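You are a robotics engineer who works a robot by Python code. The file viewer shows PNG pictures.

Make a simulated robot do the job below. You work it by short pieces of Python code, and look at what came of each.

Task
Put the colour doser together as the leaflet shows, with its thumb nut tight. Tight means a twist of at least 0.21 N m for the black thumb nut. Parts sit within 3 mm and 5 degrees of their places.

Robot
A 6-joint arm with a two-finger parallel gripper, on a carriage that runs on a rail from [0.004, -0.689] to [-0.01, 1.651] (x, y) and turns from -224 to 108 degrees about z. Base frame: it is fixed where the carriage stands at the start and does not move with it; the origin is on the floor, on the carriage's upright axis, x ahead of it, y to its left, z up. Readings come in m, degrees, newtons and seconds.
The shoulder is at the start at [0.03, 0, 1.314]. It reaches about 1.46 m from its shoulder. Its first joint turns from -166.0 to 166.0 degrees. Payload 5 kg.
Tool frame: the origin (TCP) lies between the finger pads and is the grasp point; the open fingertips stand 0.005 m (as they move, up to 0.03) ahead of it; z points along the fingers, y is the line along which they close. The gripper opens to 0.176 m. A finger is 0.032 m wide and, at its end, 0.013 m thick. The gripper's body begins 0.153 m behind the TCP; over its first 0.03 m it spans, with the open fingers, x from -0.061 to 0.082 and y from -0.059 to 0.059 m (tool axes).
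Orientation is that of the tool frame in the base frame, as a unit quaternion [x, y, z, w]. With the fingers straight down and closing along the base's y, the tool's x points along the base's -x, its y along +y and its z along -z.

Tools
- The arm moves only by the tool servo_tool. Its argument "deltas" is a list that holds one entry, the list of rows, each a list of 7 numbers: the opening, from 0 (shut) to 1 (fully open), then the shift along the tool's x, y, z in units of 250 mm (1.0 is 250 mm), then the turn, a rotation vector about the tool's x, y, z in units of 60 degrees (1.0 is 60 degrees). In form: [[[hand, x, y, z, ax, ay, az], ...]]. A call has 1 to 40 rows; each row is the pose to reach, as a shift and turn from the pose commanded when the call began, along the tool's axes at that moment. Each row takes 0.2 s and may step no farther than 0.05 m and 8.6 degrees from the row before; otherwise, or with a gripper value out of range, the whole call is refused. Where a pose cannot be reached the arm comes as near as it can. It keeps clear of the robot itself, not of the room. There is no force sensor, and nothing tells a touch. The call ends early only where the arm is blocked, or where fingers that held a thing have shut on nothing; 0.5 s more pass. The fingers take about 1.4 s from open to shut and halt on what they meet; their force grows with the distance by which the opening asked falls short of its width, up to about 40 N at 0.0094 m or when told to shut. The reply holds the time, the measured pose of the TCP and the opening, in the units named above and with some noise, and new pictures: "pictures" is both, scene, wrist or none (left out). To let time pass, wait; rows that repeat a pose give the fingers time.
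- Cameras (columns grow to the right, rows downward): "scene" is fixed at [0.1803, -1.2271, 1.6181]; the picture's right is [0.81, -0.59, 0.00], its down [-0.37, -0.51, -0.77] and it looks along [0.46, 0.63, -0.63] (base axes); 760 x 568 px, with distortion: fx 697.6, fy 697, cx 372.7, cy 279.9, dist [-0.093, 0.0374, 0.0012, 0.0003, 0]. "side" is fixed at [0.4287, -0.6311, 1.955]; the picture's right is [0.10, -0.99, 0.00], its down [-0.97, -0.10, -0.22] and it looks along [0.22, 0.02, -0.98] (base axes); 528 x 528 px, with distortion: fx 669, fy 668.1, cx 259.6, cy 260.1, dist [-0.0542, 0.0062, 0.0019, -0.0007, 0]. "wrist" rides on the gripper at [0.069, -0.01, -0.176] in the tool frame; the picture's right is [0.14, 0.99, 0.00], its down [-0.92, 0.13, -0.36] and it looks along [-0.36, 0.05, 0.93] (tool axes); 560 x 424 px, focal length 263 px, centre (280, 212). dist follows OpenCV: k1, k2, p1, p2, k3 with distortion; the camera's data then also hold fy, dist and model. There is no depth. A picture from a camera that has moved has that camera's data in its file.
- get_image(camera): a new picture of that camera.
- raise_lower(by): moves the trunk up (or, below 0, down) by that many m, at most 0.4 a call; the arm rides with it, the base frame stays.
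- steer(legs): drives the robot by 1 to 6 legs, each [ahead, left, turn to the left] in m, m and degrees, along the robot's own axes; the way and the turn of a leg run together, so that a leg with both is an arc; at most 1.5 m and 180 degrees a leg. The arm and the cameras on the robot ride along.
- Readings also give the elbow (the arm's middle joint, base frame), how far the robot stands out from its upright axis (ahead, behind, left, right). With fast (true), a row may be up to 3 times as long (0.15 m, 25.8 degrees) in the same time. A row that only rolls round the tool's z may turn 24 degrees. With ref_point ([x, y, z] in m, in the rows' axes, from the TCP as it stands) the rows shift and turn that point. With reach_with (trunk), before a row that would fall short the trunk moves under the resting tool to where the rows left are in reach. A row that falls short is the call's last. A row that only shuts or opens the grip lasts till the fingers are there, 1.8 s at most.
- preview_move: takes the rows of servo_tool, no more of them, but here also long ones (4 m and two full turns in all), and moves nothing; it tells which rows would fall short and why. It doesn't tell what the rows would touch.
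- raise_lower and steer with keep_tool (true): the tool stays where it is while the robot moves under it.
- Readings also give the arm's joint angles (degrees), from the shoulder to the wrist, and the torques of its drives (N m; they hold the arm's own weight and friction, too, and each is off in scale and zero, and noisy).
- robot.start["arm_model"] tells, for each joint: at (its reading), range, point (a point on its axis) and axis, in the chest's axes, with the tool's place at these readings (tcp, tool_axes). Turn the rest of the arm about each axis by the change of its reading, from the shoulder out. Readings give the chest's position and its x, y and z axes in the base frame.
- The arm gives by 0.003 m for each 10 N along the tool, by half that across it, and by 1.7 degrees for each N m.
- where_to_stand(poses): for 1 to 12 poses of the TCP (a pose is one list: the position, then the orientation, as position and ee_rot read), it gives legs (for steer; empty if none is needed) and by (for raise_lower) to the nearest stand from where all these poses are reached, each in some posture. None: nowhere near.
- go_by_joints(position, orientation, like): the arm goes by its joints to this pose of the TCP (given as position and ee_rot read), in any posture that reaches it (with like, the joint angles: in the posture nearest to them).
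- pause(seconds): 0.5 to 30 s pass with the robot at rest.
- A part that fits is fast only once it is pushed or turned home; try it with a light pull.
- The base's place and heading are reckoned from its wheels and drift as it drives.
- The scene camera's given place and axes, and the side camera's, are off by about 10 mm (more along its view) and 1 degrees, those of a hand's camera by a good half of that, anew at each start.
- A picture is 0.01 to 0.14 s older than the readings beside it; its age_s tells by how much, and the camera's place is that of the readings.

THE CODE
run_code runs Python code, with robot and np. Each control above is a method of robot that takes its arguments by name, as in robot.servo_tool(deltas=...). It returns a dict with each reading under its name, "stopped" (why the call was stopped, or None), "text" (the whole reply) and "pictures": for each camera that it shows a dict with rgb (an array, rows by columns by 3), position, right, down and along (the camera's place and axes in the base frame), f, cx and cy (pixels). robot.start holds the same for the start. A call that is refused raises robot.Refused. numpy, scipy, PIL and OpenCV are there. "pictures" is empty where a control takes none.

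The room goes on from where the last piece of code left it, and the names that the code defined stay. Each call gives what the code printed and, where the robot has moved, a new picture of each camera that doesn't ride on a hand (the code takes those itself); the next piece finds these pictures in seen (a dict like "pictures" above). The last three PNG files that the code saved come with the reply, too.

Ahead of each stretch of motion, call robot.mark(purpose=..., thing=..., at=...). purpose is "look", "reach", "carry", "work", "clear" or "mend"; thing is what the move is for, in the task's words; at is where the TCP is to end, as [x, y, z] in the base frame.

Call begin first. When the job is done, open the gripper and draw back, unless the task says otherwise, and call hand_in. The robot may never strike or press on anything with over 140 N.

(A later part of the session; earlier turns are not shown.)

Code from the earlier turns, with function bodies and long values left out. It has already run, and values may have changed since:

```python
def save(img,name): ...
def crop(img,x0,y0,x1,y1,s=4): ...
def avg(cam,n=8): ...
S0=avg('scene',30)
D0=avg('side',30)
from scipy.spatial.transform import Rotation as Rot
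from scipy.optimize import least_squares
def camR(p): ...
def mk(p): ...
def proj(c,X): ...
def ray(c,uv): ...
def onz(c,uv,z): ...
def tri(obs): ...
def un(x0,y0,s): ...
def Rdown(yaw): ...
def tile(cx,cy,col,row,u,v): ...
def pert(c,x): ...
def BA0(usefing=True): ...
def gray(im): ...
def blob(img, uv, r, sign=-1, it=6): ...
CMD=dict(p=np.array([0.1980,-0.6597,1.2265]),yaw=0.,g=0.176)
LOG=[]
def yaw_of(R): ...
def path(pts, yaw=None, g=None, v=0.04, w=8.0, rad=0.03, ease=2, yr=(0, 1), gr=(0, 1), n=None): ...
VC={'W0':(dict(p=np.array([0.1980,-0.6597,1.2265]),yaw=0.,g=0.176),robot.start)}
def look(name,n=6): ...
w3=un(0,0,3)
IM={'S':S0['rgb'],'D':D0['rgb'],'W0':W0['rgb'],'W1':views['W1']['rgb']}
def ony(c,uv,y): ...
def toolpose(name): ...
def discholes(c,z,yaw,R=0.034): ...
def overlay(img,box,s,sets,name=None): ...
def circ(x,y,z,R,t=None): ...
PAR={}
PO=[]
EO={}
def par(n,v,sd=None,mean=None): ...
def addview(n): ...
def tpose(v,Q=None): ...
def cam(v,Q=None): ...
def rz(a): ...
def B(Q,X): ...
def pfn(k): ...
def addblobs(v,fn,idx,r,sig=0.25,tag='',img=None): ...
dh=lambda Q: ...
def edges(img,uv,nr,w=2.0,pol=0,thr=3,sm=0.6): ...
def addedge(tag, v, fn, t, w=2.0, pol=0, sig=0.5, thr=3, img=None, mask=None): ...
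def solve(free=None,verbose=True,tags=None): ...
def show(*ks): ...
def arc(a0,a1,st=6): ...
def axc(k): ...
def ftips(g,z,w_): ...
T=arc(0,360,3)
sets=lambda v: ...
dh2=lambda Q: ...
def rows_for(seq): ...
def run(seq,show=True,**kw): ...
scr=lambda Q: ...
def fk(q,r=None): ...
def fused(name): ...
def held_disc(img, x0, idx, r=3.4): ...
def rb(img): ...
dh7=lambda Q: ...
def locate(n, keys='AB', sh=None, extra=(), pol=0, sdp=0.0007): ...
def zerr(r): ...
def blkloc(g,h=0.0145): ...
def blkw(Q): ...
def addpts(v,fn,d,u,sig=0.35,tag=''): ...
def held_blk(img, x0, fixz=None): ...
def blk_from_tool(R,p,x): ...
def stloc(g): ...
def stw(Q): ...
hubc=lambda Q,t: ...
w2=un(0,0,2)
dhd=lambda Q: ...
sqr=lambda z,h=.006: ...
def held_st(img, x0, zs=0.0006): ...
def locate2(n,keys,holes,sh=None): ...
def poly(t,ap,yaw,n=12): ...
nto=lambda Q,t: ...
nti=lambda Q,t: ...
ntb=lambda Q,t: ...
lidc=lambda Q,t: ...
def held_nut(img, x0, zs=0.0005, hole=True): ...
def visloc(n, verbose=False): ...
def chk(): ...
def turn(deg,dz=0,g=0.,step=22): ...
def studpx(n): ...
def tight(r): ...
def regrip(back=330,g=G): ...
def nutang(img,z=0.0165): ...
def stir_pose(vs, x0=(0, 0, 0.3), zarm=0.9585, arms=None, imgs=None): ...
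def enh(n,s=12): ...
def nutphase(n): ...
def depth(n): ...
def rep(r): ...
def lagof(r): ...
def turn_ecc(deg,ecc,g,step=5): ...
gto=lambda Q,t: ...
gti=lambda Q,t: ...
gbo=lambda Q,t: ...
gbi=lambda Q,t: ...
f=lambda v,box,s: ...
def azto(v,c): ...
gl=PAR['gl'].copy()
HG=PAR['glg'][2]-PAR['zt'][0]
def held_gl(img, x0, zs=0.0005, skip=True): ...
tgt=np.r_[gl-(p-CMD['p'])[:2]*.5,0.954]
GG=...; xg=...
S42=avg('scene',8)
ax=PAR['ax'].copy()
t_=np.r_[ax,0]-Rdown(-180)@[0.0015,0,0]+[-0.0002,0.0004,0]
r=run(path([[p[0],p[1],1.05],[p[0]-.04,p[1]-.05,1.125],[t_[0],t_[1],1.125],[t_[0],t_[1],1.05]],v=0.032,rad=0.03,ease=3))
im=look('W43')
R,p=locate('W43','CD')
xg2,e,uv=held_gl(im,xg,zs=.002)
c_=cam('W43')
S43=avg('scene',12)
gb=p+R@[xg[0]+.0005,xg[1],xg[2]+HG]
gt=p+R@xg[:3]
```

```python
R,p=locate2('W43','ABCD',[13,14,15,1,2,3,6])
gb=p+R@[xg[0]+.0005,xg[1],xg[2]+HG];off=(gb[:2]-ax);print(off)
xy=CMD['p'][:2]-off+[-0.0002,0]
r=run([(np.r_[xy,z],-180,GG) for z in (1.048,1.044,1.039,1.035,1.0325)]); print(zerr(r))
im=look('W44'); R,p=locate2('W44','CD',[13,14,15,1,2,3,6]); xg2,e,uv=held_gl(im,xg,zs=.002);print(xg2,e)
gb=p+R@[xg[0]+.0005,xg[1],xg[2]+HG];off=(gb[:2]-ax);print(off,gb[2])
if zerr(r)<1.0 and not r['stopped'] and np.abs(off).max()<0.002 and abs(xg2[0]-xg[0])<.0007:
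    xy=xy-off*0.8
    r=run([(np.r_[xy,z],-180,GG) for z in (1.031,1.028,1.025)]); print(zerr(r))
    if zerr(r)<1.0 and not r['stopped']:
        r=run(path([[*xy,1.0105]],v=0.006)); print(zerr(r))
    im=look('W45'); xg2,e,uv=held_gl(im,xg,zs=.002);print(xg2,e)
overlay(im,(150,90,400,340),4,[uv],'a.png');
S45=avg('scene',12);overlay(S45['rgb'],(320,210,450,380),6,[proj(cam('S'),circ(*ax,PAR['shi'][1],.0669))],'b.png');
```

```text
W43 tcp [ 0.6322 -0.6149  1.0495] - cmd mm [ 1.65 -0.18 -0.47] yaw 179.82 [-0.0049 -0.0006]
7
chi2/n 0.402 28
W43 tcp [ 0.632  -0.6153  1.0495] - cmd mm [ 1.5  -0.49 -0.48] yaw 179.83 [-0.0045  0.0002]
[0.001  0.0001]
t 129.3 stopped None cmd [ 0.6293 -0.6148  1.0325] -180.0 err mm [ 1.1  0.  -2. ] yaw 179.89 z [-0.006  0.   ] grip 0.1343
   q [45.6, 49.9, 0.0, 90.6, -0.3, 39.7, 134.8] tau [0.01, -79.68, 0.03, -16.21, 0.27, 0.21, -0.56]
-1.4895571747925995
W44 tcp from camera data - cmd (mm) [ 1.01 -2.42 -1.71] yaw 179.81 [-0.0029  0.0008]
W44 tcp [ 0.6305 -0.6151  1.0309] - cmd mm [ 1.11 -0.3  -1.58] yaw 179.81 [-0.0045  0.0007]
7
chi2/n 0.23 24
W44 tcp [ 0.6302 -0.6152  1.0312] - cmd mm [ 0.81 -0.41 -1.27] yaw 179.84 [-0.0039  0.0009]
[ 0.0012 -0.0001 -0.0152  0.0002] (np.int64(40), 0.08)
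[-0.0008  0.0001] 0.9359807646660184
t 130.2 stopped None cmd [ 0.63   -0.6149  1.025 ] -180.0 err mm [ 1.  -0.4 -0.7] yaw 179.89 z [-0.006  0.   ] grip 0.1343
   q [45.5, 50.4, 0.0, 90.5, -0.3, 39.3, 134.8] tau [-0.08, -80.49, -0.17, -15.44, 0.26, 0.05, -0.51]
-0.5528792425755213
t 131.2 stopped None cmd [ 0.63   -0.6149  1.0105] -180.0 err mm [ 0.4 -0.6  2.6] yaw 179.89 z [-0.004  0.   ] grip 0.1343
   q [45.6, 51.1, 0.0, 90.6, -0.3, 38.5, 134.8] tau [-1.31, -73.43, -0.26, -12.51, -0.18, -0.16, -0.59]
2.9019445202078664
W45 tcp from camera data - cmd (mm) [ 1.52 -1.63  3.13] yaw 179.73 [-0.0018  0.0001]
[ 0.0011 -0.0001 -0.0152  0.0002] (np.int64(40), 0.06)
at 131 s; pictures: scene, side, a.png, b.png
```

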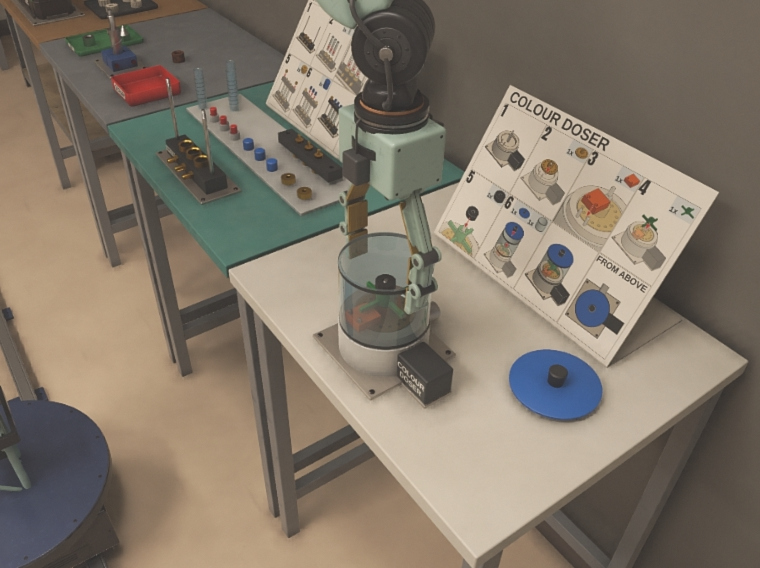

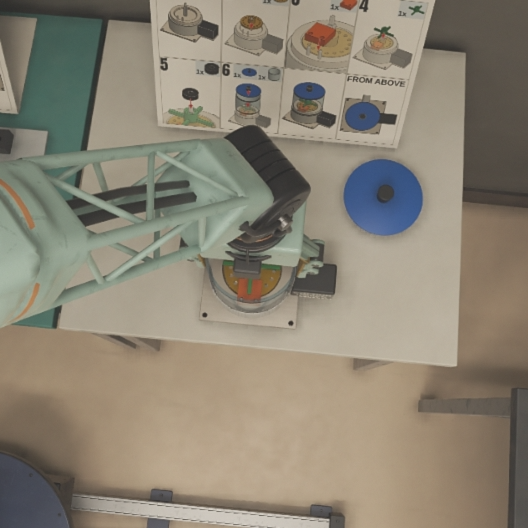

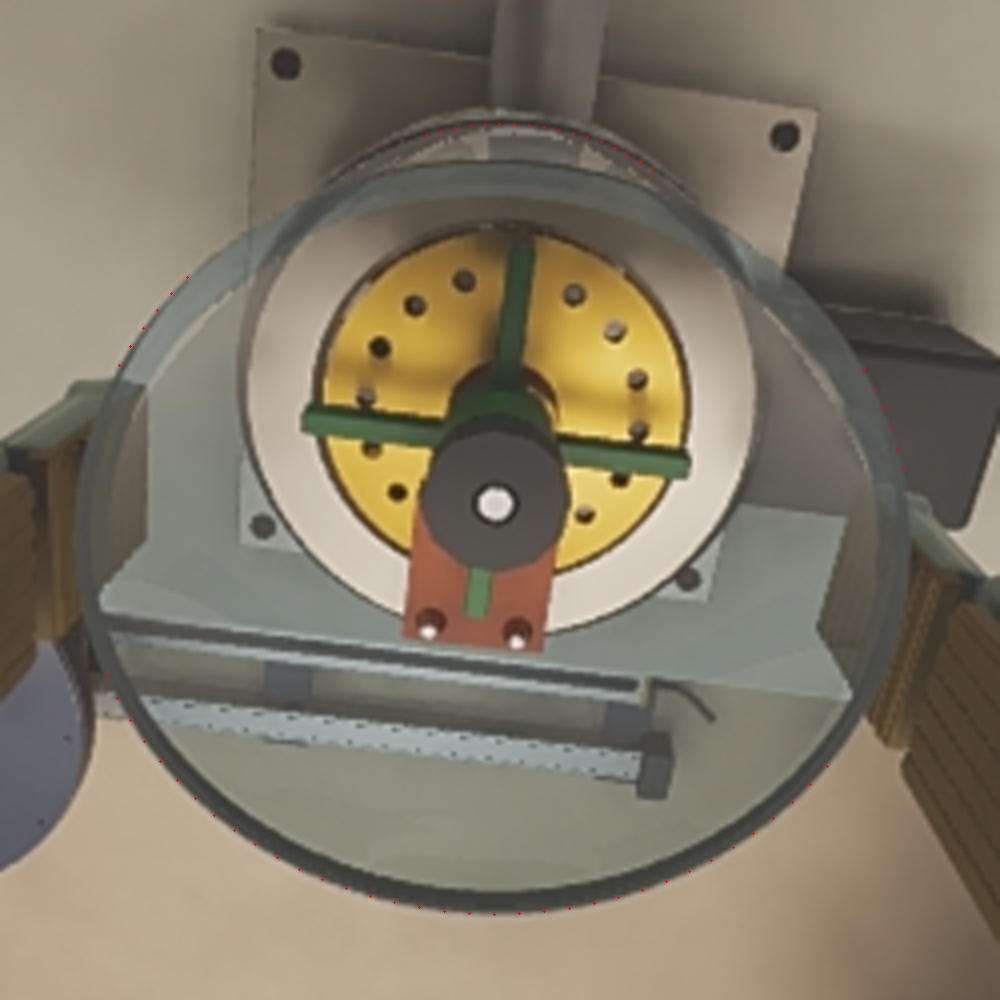

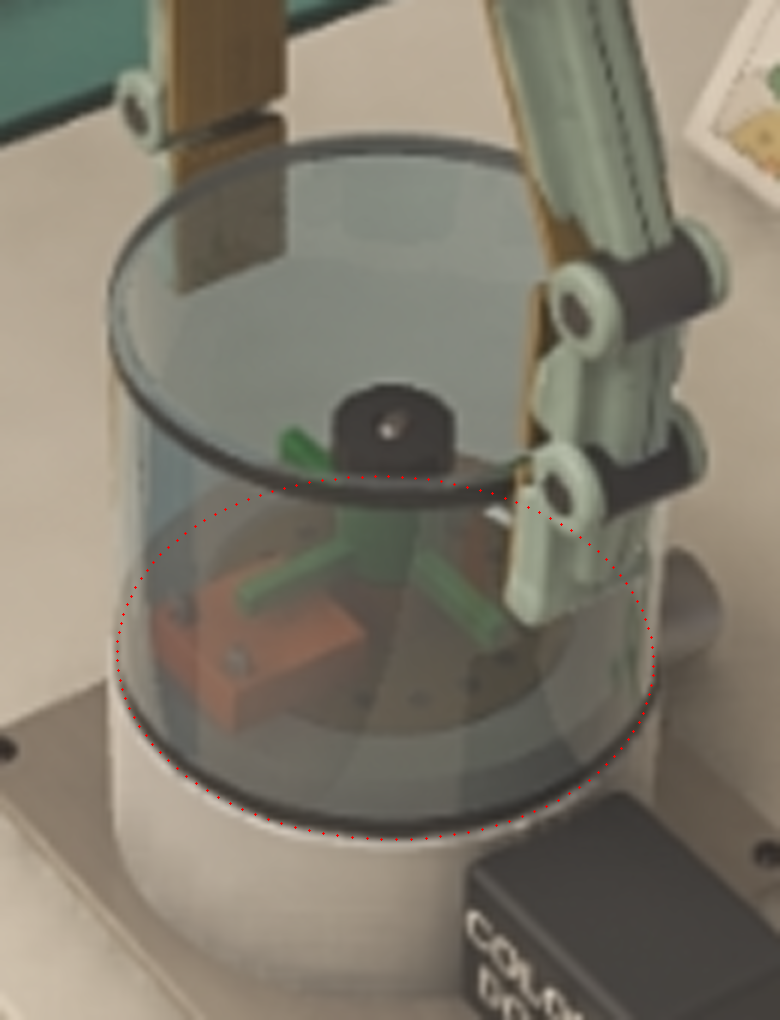

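```python
print(PAR['L1'],ony(cam('S'),(717,192),PAR['L1'][1]))
ld=PAR['lid'].copy();print(ld,PAR['knob'],PAR['lidg'])
robot.mark(purpose='clear',thing='clear hopper tube',at=[float(xy[0]),float(xy[1]),1.08])
r=run([(np.r_[xy+[.0003,0],1.013],-180,0.162)]*2)
robot.mark(purpose='reach',thing='blue lid',at=[float(ld[0]),float(ld[1]),0.9025])
if r['grip_width']>0.155:
    p=CMD['p']
    sq=path([[p[0]+.001,p[1],1.095],[ld[0],ld[1],1.07],[ld[0],ld[1],0.94]],g=0.055,rad=0.04,v=0.035,gr=(0.25,0.85))
    r=run(sq)
    im=look('W46');addview('W46');c_=cam('W46')
    overlay(im,(0,0,560,424),2,[proj(c_,lidc(PAR,T)),proj(c_,np.vstack([scr(PAR),PAR['knob']]))],'a.png')
```

```text
[ 0.8865 -0.8443  0.8624] [ 1.0304 -0.8443  1.1254]
[ 0.7938 -0.8246] [ 0.7936 -0.8248  0.8907] [0.0682 0.8669]
t 131.8 stopped None cmd [ 0.6303 -0.6149  1.013 ] -180.0 err mm [-0.7  0.2 -1.4] yaw 179.89 z [-0.004 -0.002] grip 0.162
   q [45.6, 51.1, 0.0, 90.8, -0.2, 38.2, 134.6] tau [0.04, -76.85, -0.28, -14.62, 0.35, -0.05, -0.51]
t 135.8 stopped None cmd [ 0.7938 -0.8246  0.94  ] -180.0 err mm [-0.5  1.6  0.1] yaw -179.89 z [ 0.    -0.002] grip 0.0553
   q [47.1, 86.2, 0.0, 14.0, 0.0, 79.7, 132.8] tau [-0.46, -97.33, -0.67, -20.81, 0.16, 0.07, -0.46]
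W46 tcp from camera data - cmd (mm) [0.29 1.07 0.04] yaw -179.97 [ 0.0011 -0.001 ]
at 136 s; pictures: scene, side, a.png
```

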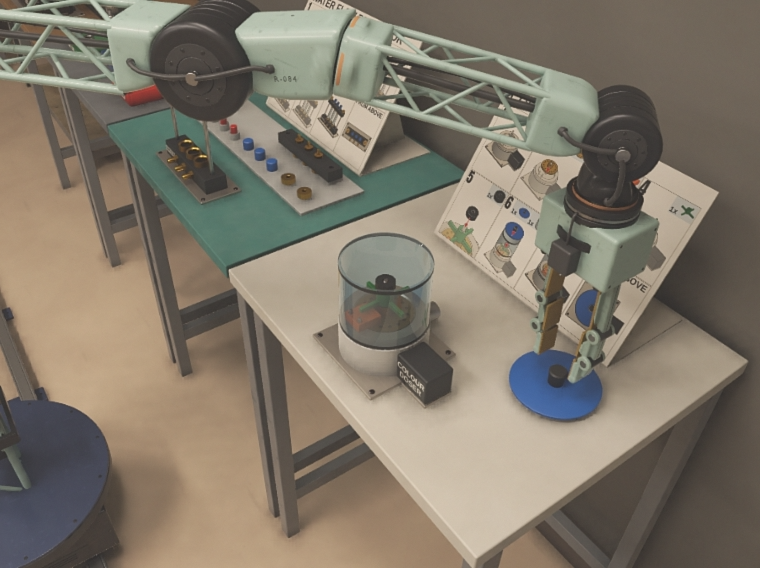

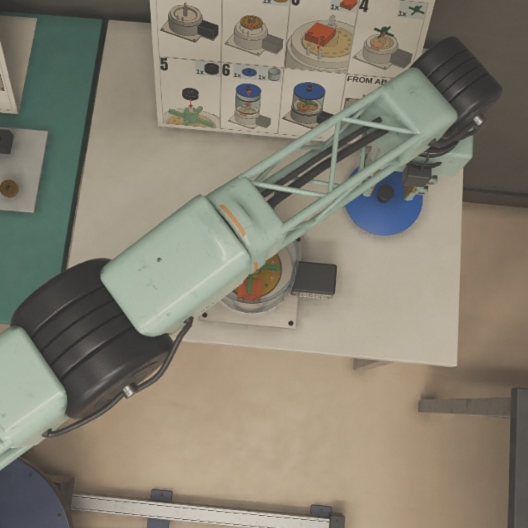

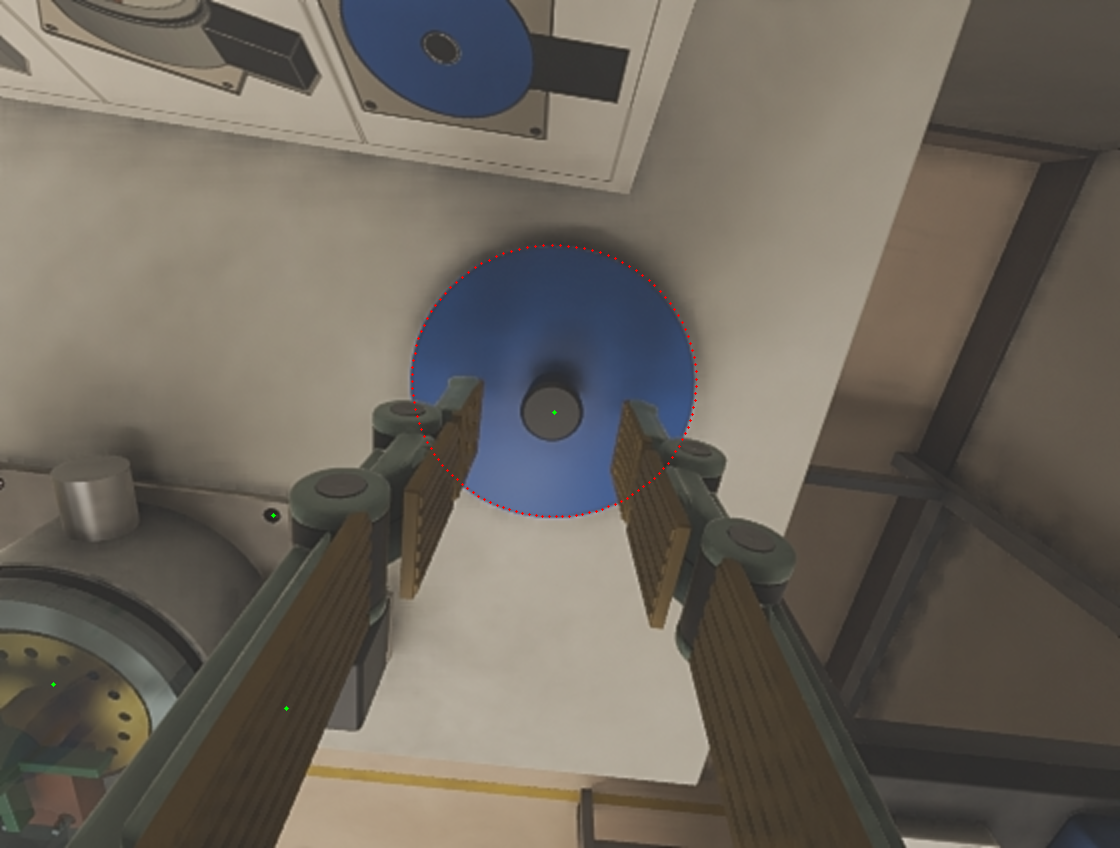

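```python
par('vW46',np.zeros(6),[.001]*3+[.0015]*3)
addedge('l46','W46',lidc,np.r_[arc(-90,80,6),arc(150,200,6)],pol=[1,0,-1]);PO.append(('W46',pfn('C'),np.atleast_2d(w2(272,515)),.3,'l46'));solve(['vW46'],tags=['l46'])
R,p=tpose('W46');print(p-CMD['p'])
def held_lid(img,x0,zs=.0006,ts=.002):
    c=cam('T');x=np.array(x0,float);t=np.r_[arc(-75,85,4),arc(168,190,3)]
    def curves(x,dt=0): return circ(0,0,0,PAR['lidg'][0],t-dt)@Rot.from_rotvec([0,x[3],0]).as_matrix().T+x[:3]
    for it in range(4):
        uv=proj(c,curves(x));tg=proj(c,curves(x,1e-3))-uv;tg/=np.linalg.norm(tg,axis=1)[:,None];nr=np.c_[-tg[:,1],tg[:,0]]
        o,ok=edges(img,uv,nr,3 if it<2 else 1.5,pol=[1,0,-1],thr=2)
        q=least_squares(lambda x:np.r_[((proj(c,curves(x))-o)*nr).sum(1)[ok]/.3,(x[2]-x0[2])/zs,x[3]/ts],x,loss='soft_l1',x_scale='jac');x=q.x
    return x,(ok.sum(),round(float(np.std(q.fun)*.3),2)),proj(c,curves(x))
tgt=np.r_[ld-(p-CMD['p'])[:2]*.6,0.9025]
sq=path([tgt],g=0.043,v=0.012); pv=robot.preview_move(deltas=[rows_for(sq)])['text'];print(pv)
if 'every row is in reach' in pv:
    r=run(sq)
    im=look('W47'); xl,e,uv=held_lid(im,[0,0,0.9025-PAR['lidg'][1],0]);print(xl,e)
    if not r['stopped'] and np.abs(xl[:2]).max()<0.0025 and e[0]>30:
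        r=run([(tgt,CMD['yaw'],0.)])
        im=look('W48'); xl,e,uv=held_lid(im,xl);print(xl,e)
    overlay(im,(170,100,390,300),5,[uv],'a.png');
```

```text
chi2/n 0.07 46
[0.0007 0.0008 0.0005]
would fall short: row 4, 5, 6 (row 4: the arm is stretched; short by 0.01 m and 0.0 degrees; the last pose is in reach with the trunk moved by -0.05 m; with reach_with the robot looks for a place from which the rows are in reach)
at 136 s; pictures: scene, side
```

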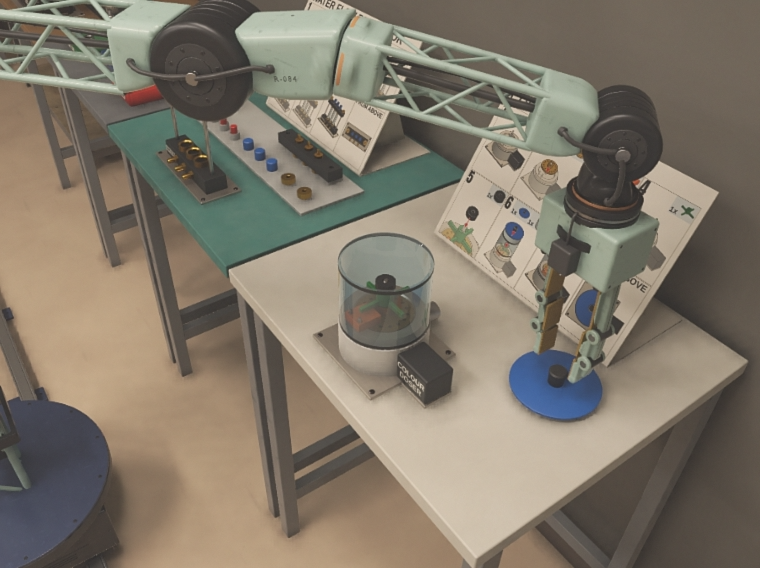

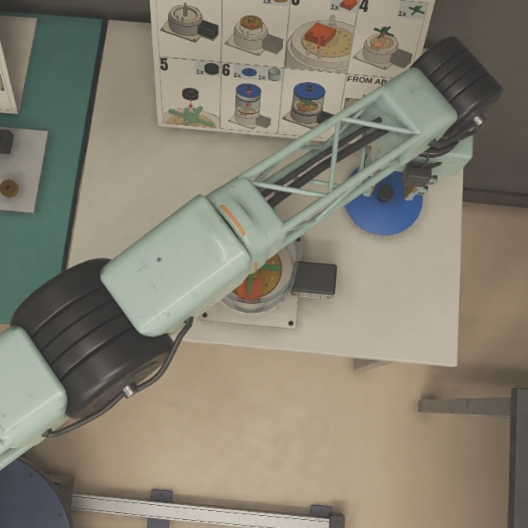

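```python
z0=LOG[-1][1]['chest position'][2]
r=robot.raise_lower(by=-0.037); print(r['text'])
CMD['p']=CMD['p']+[0,0,r['chest position'][2]-z0]; LOG.append((dict(CMD),r))
im=look('W47'); xl,e,uv=held_lid(im,[-0.0007,-0.0008,r['position'][2]-PAR['lidg'][1],0],zs=.001);print(xl,e)
if not r['stopped'] and np.abs(xl[:2]).max()<0.0025 and e[0]>30 and 0.033<xl[2]<0.040:
    tgt=CMD['p']+Rdown(-180)@[xl[0]*.5,xl[1]*.8,0]
    r=run([(tgt,CMD['yaw'],0.04),(tgt,CMD['yaw'],0.)])
    im=look('W48'); xl,e,uv=held_lid(im,[xl[0]*.5,0,xl[2],0],zs=.001);print(xl,e)
overlay(im,(170,100,390,300),5,[uv],'a.png');
```

```text
time: 136.9
position: [0.7934, -0.8232, 0.9041]
ee_rot: [1.0, 0.001, 0.0, 0.001]
grip_width: 0.0553
joint angles: [47.1, 86.1, 0.0, 13.8, -0.1, 79.9, 132.8]
joint torques: [-0.17, -97.73, -0.28, -20.89, 0.31, 0.06, -0.48]
elbow: [0.4721, -0.4757, 1.2738]
trunk travel left (down, up): [-0.244, 0.106]
robot x, y, heading: [-0.0001, 0.0011, -0.2]
stands out: [0.884, 0.247, 1.882, 0.92]
chest position: [-0.0003, -0.0001, 1.275]
chest axes: [[1.0, -0.001, -0.0001], [0.001, 1.0, 0.0001], [0.0001, -0.0001, 1.0]]
W47 tcp from camera data - cmd (mm) [-0.17  0.26  3.12] yaw -179.91 [ 0.0001 -0.0024]
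[-0.0012  0.0004  0.0373 -0.0014] (np.int64(48), 0.1)
t 137.8 stopped None cmd [ 0.7932 -0.8249  0.8999] -180.0 err mm [-0.5  0.8  3.1] yaw -179.89 z [ 0.002 -0.004] grip 0.0273
   q [47.1, 86.5, 0.0, 13.0, -0.1, 80.3, 132.8] tau [0.06, -97.43, -0.38, -20.79, 0.11, 0.17, -0.47]
W48 tcp from camera data - cmd (mm) [ 1.67 -0.92  3.21] yaw -179.91 [ 0.0032 -0.0033]
[-0.0011 -0.0002  0.0363 -0.0013] (np.int64(48), 0.12)
at 138 s; pictures: scene, side, a.png
```

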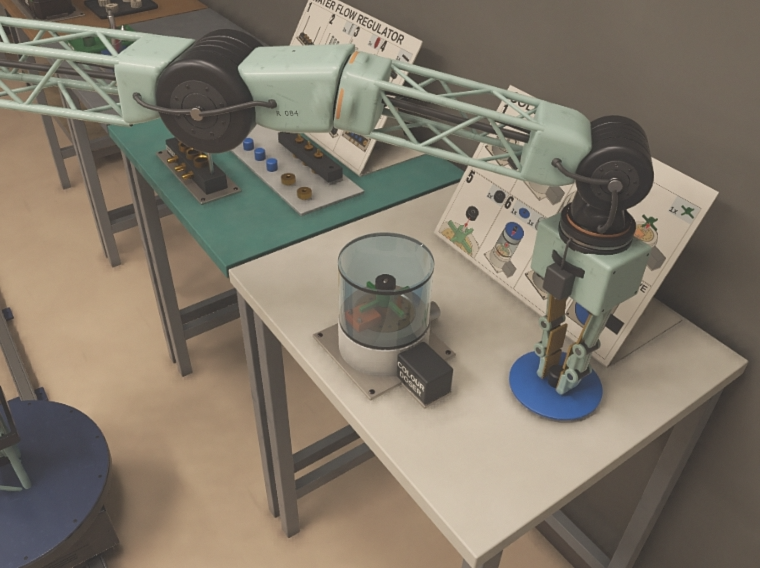

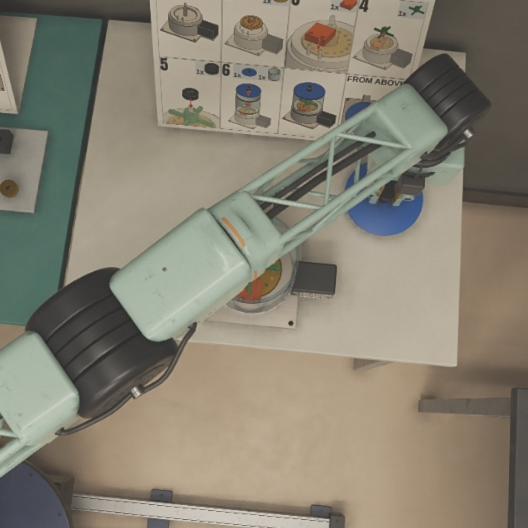

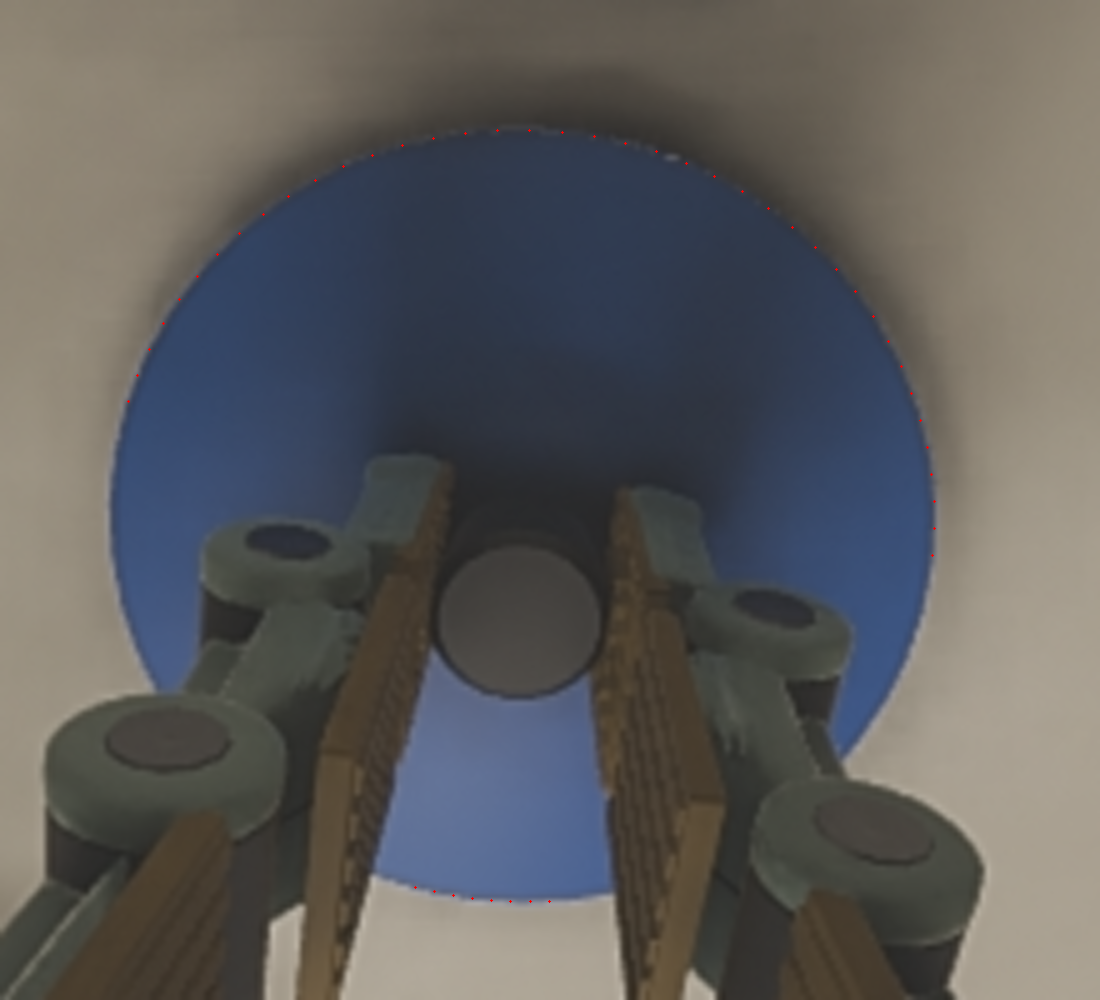

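```python
print(r['chest position'])
CMD['p']=CMD['p']+[0,0,0.0031]
def trunk(r): return -0.281-r['trunk travel left (down, up)'][0]
def zerr(r): return ((r['position'][2]+fk(r['joint angles'])[1][2]+trunk(r))/2-CMD['p'][2])*1e3
def fused(name):
    Rt,pt=toolpose(name); cmd,r=VC[name]
    Rr=Rot.from_quat(r['ee_rot']).as_matrix(); Rk,pk,_=fk(r['joint angles']); pk=pk+np.array([0,0,trunk(r)])
    return Rot.from_matrix([Rt,Rr,Rk]).mean().as_matrix(),(pt+np.array(r['position'])+pk)/3
S48=avg('scene',10);IM['S48']=S48['rgb']
par('gl2',ax,.002);g2t=lambda Q,t:circ(*Q['gl2'],PAR['shi'][1]+HG,PAR['glg'][0],t);g2b=lambda Q,t:circ(*Q['gl2'],PAR['shi'][1],PAR['glg'][0],t)
addedge('g2t','S48',g2t,arc(-25,135,6),pol=1);addedge('g2b','S48',g2b,arc(165,255,6),pol=1);solve(['gl2'],tags=['g2t','g2b']);print('tube - axis',PAR['gl2']-ax)
gc=(PAR['gl2']+ax)/2
t_=np.r_[gc,0]-Rdown(-180)@np.r_[xl[:2],0]+[-0.0004,0.0004,0]
robot.mark(purpose='carry',thing='blue lid',at=[float(t_[0]),float(t_[1]),1.067])
sq=path([[0.787,-0.817,0.96],[0.745,-0.762,1.115],[t_[0],t_[1],1.115],[t_[0],t_[1],1.079]],v=0.032,rad=0.035,ease=3)
pv=robot.preview_move(deltas=[rows_for(sq)])['text'];print(pv)
if 'every row is in reach' in pv:
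    r=run(sq); print(zerr(r))
    im=look('W49'); R,p=locate('W49','CD')
    xl2,e,uv=held_lid(im,xl,zs=.001,ts=.01);print(xl2,e)
    lc=p+R@xl2[:3];print('lid - tube',lc-np.r_[gc,0])
    S49=avg('scene',10);IM['S49']=S49['rgb']
    par('l2',lc,[.003,.003,.0005]);l2=lambda Q,t:circ(*Q['l2'],PAR['lidg'][0],t)
    addedge('l2','S49',l2,np.r_[arc(-30,15,6),arc(100,150,6)],pol=[1,0,-1]);solve(['l2'],tags=['l2']);print('scene: lid - tube',PAR['l2']-np.r_[PAR['gl2'],0])
    c_=cam('W49')
    overlay(im,(160,80,400,300),5,[uv,proj(c_,scr(PAR)),proj(c_,g2t(PAR,T))],'a.png')
    overlay(S49['rgb'],(320,190,450,370),6,[proj(cam('S'),l2(PAR,T)),proj(cam('S'),g2t(PAR,T))],'b.png');
```

```text
[-0.0005, -0.0001, 1.2748]
chi2/n 0.13 44
tube - axis [-0.0005 -0.0004]
every row is in reach
t 141.8 stopped None cmd [ 0.6326 -0.6151  1.079 ] -180.0 err mm [ 0.6  1.6 -1.1] yaw -179.89 z [ 0.    -0.004] grip 0.0273
   q [45.5, 44.7, 0.0, 89.2, -0.1, 46.0, 134.5] tau [0.04, -75.3, -0.47, -17.34, 0.23, 0.13, -0.44]
0.4974802870834072
W49 tcp from camera data - cmd (mm) [-0.43  0.73 -0.32] yaw -179.96 [ 0.0005 -0.0021]
W49 tcp [ 0.6327 -0.6139  1.0791] - cmd mm [0.1  1.19 0.09] yaw -179.95 [ 0.0003 -0.0028]
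[-0.0012 -0.      0.0367 -0.0045] (np.int64(48), 0.16)
lid - tube [-0.0004  0.0013  1.0424]
chi2/n 0.11 20
scene: lid - tube [0.0002 0.0017 1.0423]
at 142 s; pictures: scene, side, a.png, b.png
```

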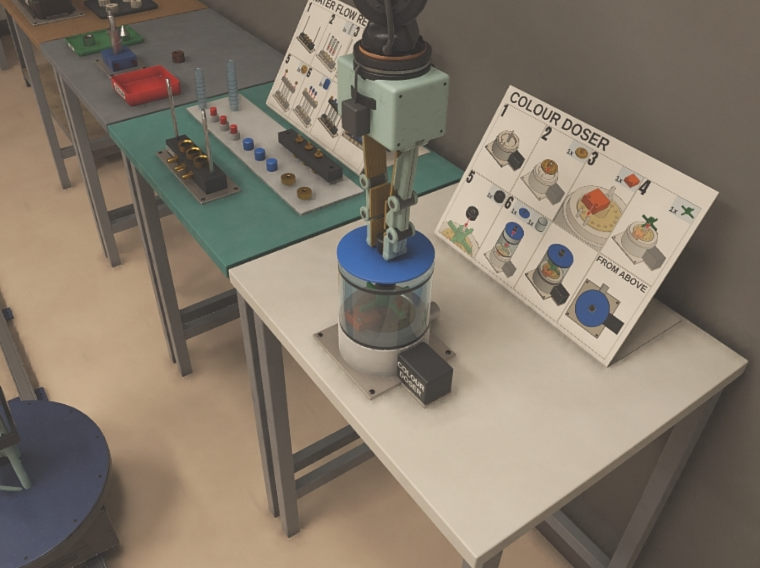

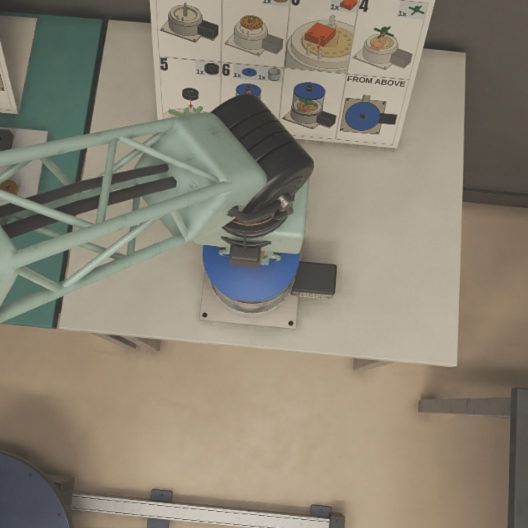

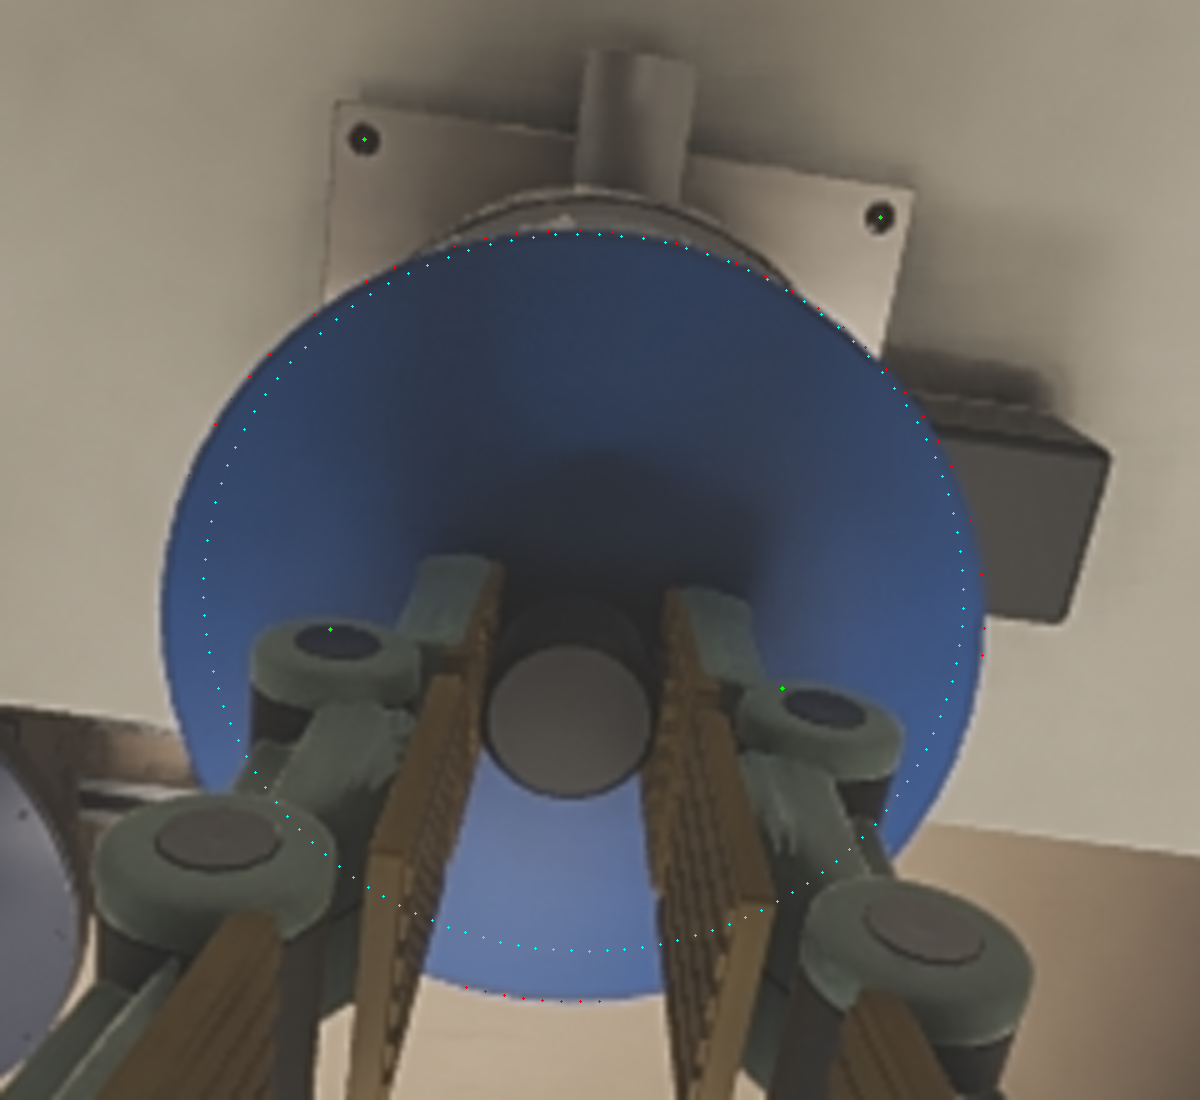

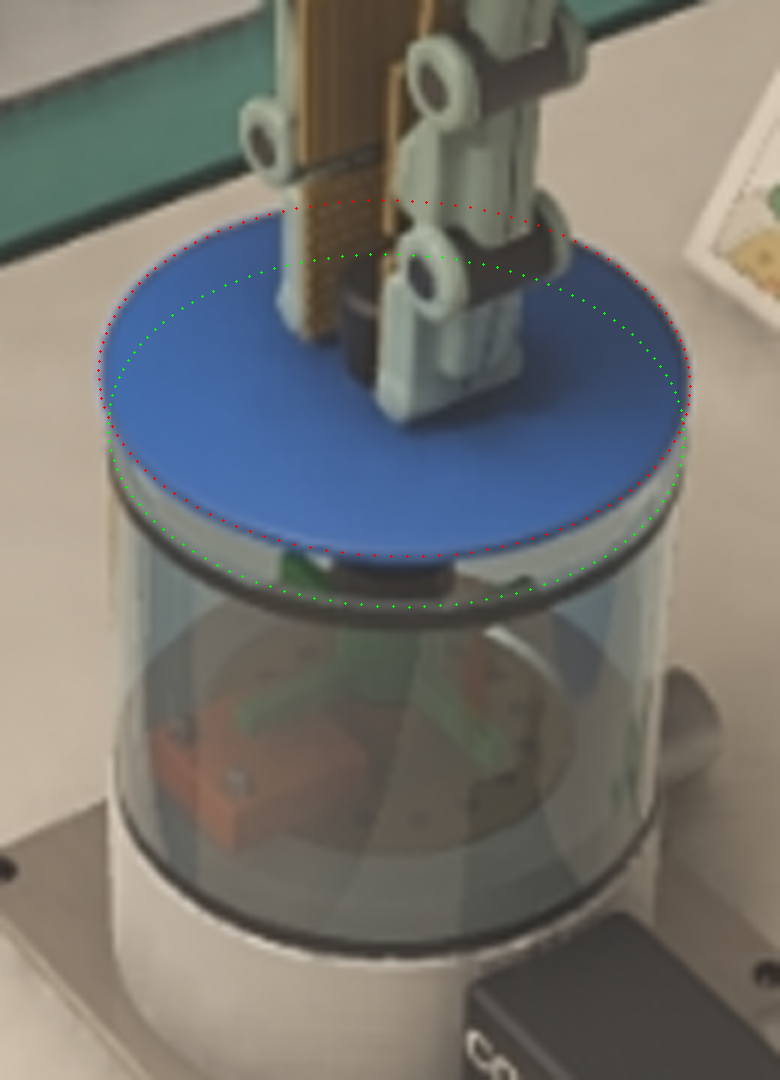

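```python
xy=CMD['p'][:2]+[0.0002,-0.0012]
r=run([(np.r_[xy,z],-180,0.) for z in (1.078,1.075,1.072,1.0695)]); print(zerr(r))
if zerr(r)<1.8 and not r['stopped']:
    r=run([(np.r_[xy,z],-180,0.) for z in (1.0665,1.064)]); print(zerr(r))
im=look('W50'); R,p=locate('W50','CD')
xl2,e,uv=held_lid(im,xl,zs=.001,ts=.01);print(xl2,e); lc=p+R@xl2[:3];print('lid - axis',lc-np.r_[ax,0])
S50=avg('scene',10)
overlay(S50['rgb'],(320,190,450,370),6,[proj(cam('S'),circ(*ax,1.030,.0682))],'b.png');
```

```text
t 142.9 stopped None cmd [ 0.6328 -0.6163  1.0695] -180.0 err mm [-0.1  0.9 -1.3] yaw -179.89 z [ 0.    -0.002] grip 0.0273
   q [45.5, 45.3, 0.0, 89.3, -0.1, 45.3, 134.4] tau [-0.07, -74.44, -0.05, -17.44, 0.32, 0.15, -0.53]
0.32580701946205437
t 143.7 stopped None cmd [ 0.6328 -0.6163  1.064 ] -180.0 err mm [-0.6  2.   1.3] yaw -179.89 z [ 0.    -0.002] grip 0.0273
   q [45.5, 45.5, 0.0, 89.3, -0.1, 45.1, 134.4] tau [-0.78, -69.62, -0.64, -14.72, 0.32, -0.32, -0.49]
2.874615467983732
W50 tcp from camera data - cmd (mm) [ 1.07 -0.85  2.08] yaw -179.87 [ 0.0033 -0.0008]
W50 tcp [ 0.6333 -0.6155  1.0666] - cmd mm [0.43 0.83 2.55] yaw -179.89 [ 0.0012 -0.0017]
[-0.0012  0.      0.0366 -0.0026] (np.int64(48), 0.17)
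lid - axis [-0.0001 -0.0004  1.03  ]
at 144 s; pictures: scene, side, b.png
```

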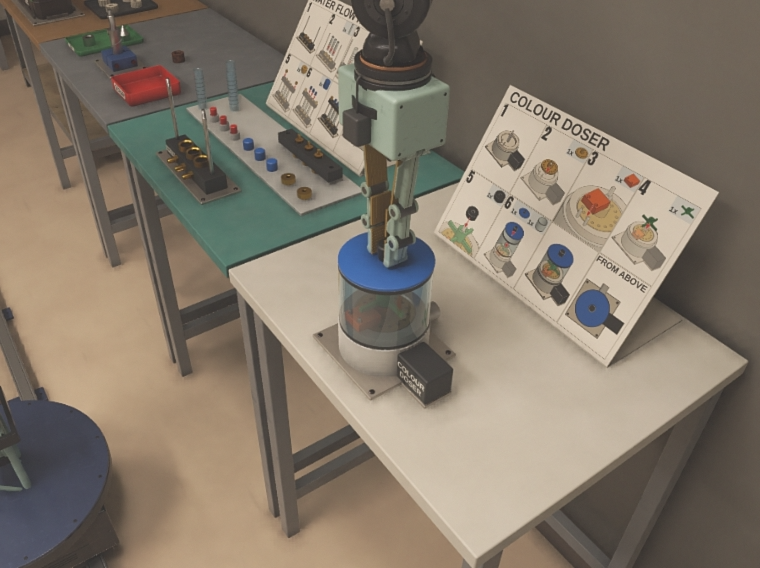

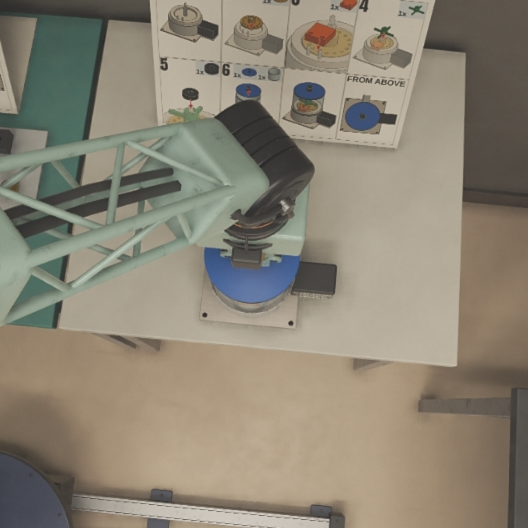

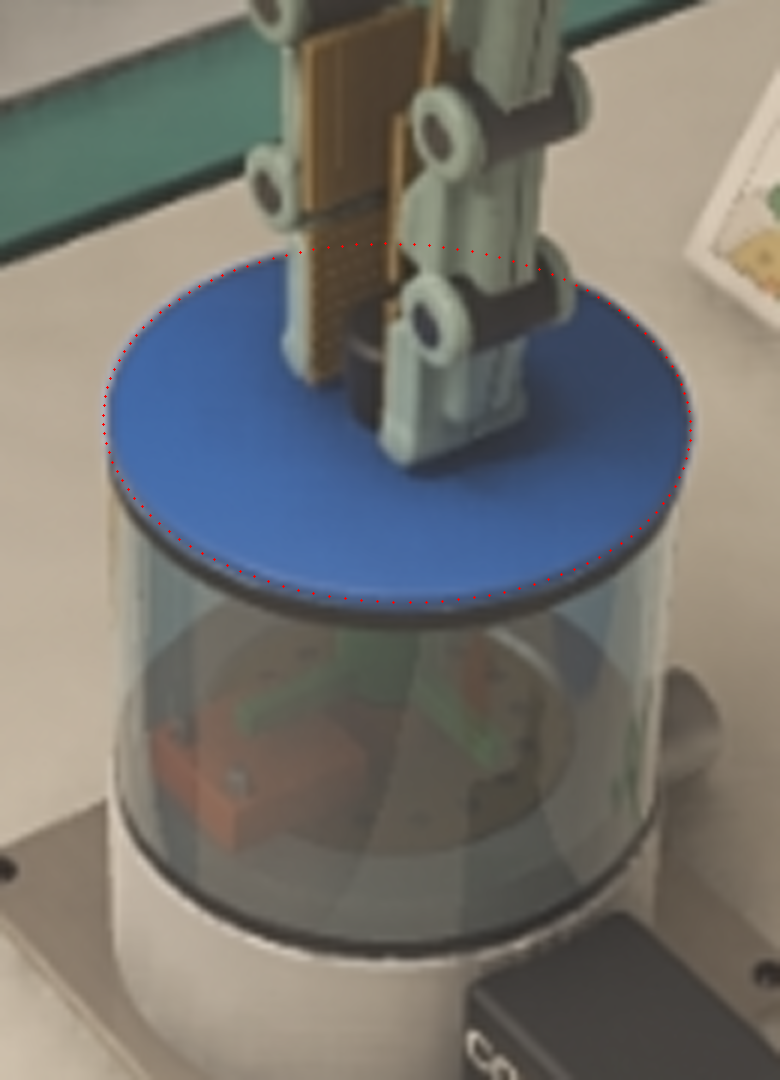

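```python
robot.mark(purpose='clear',thing='blue lid',at=[0.50,-0.45,1.22])
r=run([(np.r_[xy+[0,.0004],1.066],-180,0.07)]*2)
if r['grip_width']>0.06:
    r=run(path([[*xy,1.16],[0.50,-0.45,1.22]],g=0.176,rad=0.04,v=0.035))
SF=avg('scene',12);DF=avg('side',12);IM['SF']=SF['rgb'];IM['DF']=DF['rgb']
par('l3',[*ax,1.030],.005);l3=lambda Q,t:circ(*Q['l3'],PAR['lidg'][0],t)
print(addedge('l3','SF',l3,arc(-30,140,6),pol=[1,0,-1]),addedge('l3','DF',l3,arc(0,360,6),pol=[1,0,-1]));solve(['l3'],tags=['l3']);print('lid - axis',PAR['l3']-np.r_[ax,0])
save(np.hstack([crop(SF['rgb'],305,215,465,415,5),crop(DF['rgb'],190,185,345,385,5)]),'a.png')
save(np.hstack([np.abs(SF['rgb']-S0['rgb'])[:528]*5,np.abs(DF['rgb']-D0['rgb'])*5]),'b.png')
```

```text
t 144.5 stopped None cmd [ 0.6328 -0.6159  1.066 ] -180.0 err mm [-0.3  1.7 -0.7] yaw -179.89 z [ 0.    -0.002] grip 0.0703
   q [45.5, 45.5, 0.0, 89.3, -0.1, 45.1, 134.4] tau [0.07, -75.43, -0.34, -16.79, 0.24, 0.2, -0.48]
t 147.1 stopped None cmd [ 0.5  -0.45  1.22] -180.0 err mm [-2.2  1.8 -2.3] yaw -179.89 z [ 0.008 -0.01 ] grip 0.1758
   q [43.6, 22.1, 0.0, 114.1, -0.1, 43.1, 136.4] tau [0.13, -50.42, -0.14, -16.0, 0.29, -0.13, -0.44]
29 60
chi2/n 0.229 92
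lid - axis [0.0001 0.0009 1.0299]
at 147 s; pictures: scene, side, a.png, b.png
```

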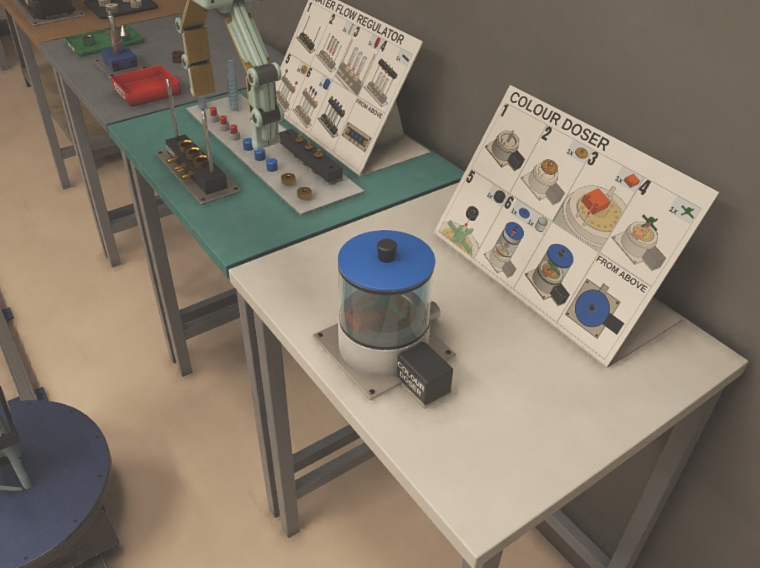

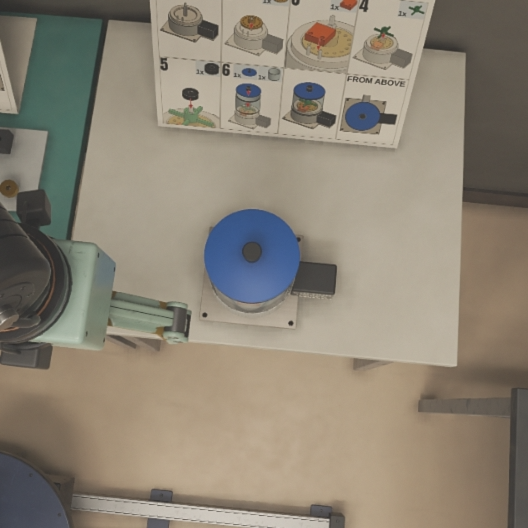

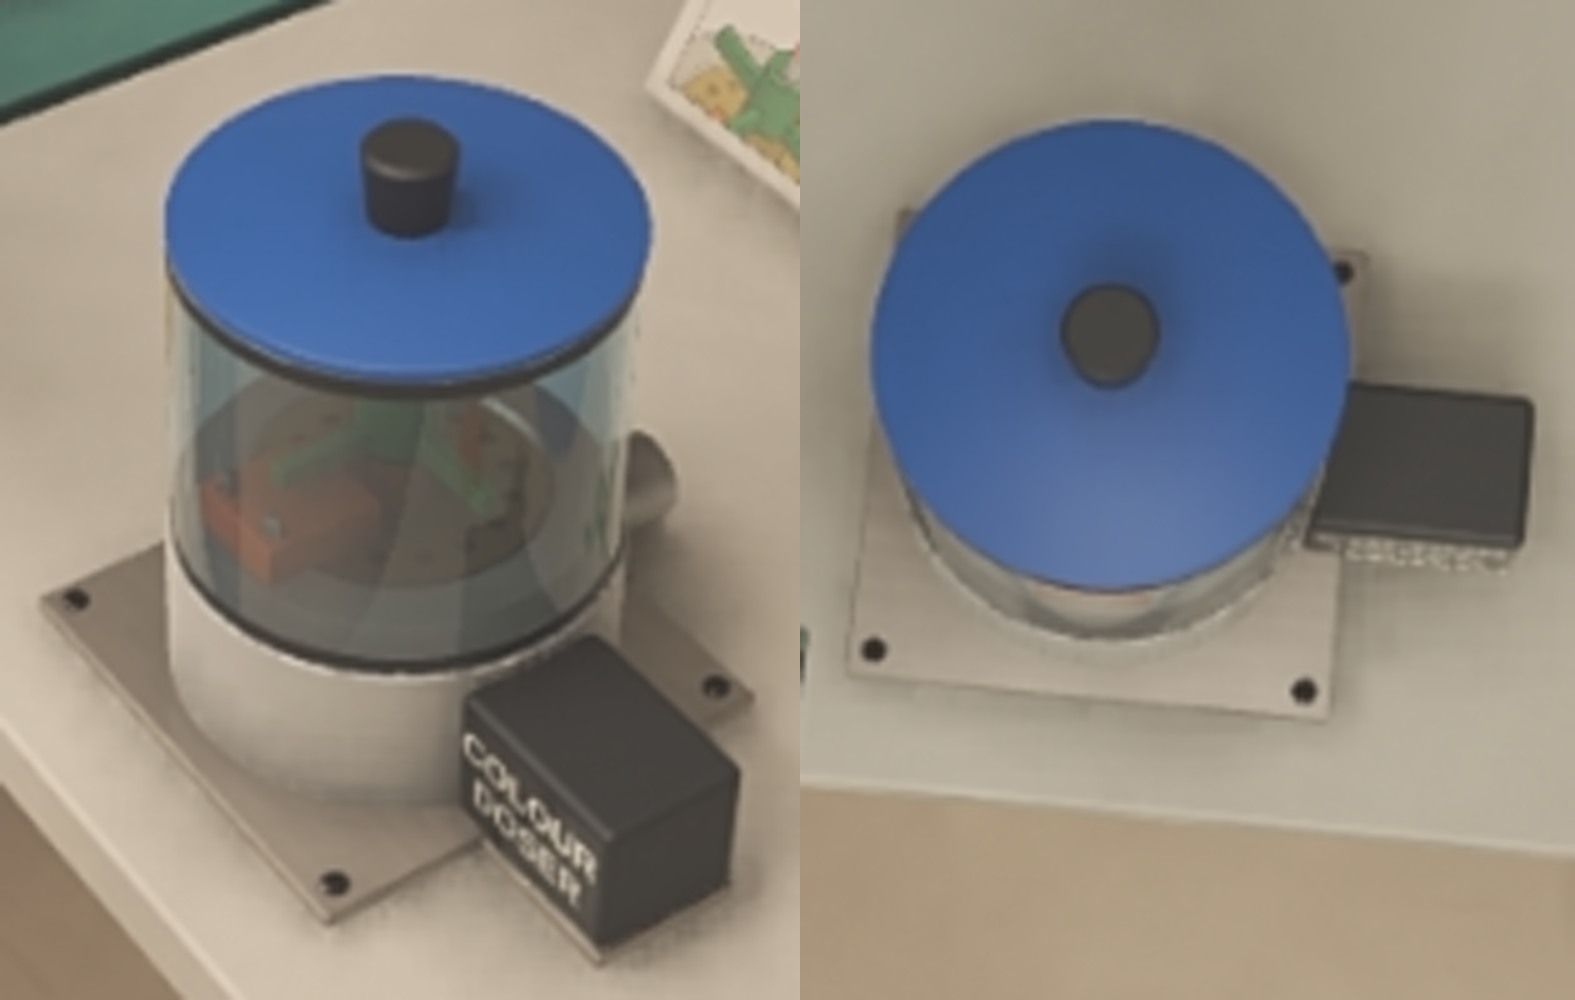

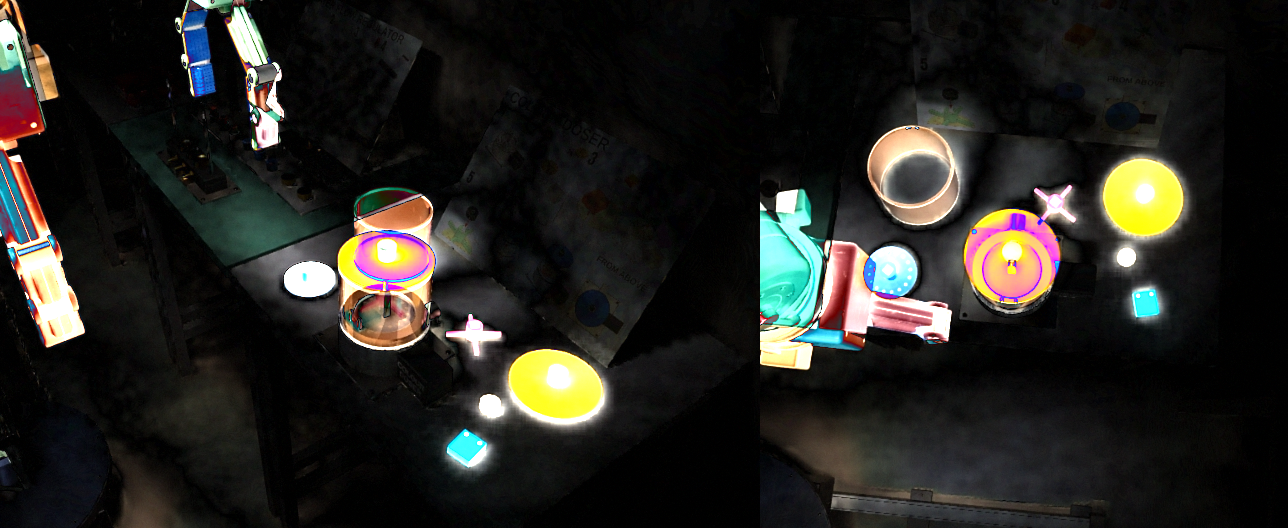

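Request:
hand_in()

```text
Handed in.
```

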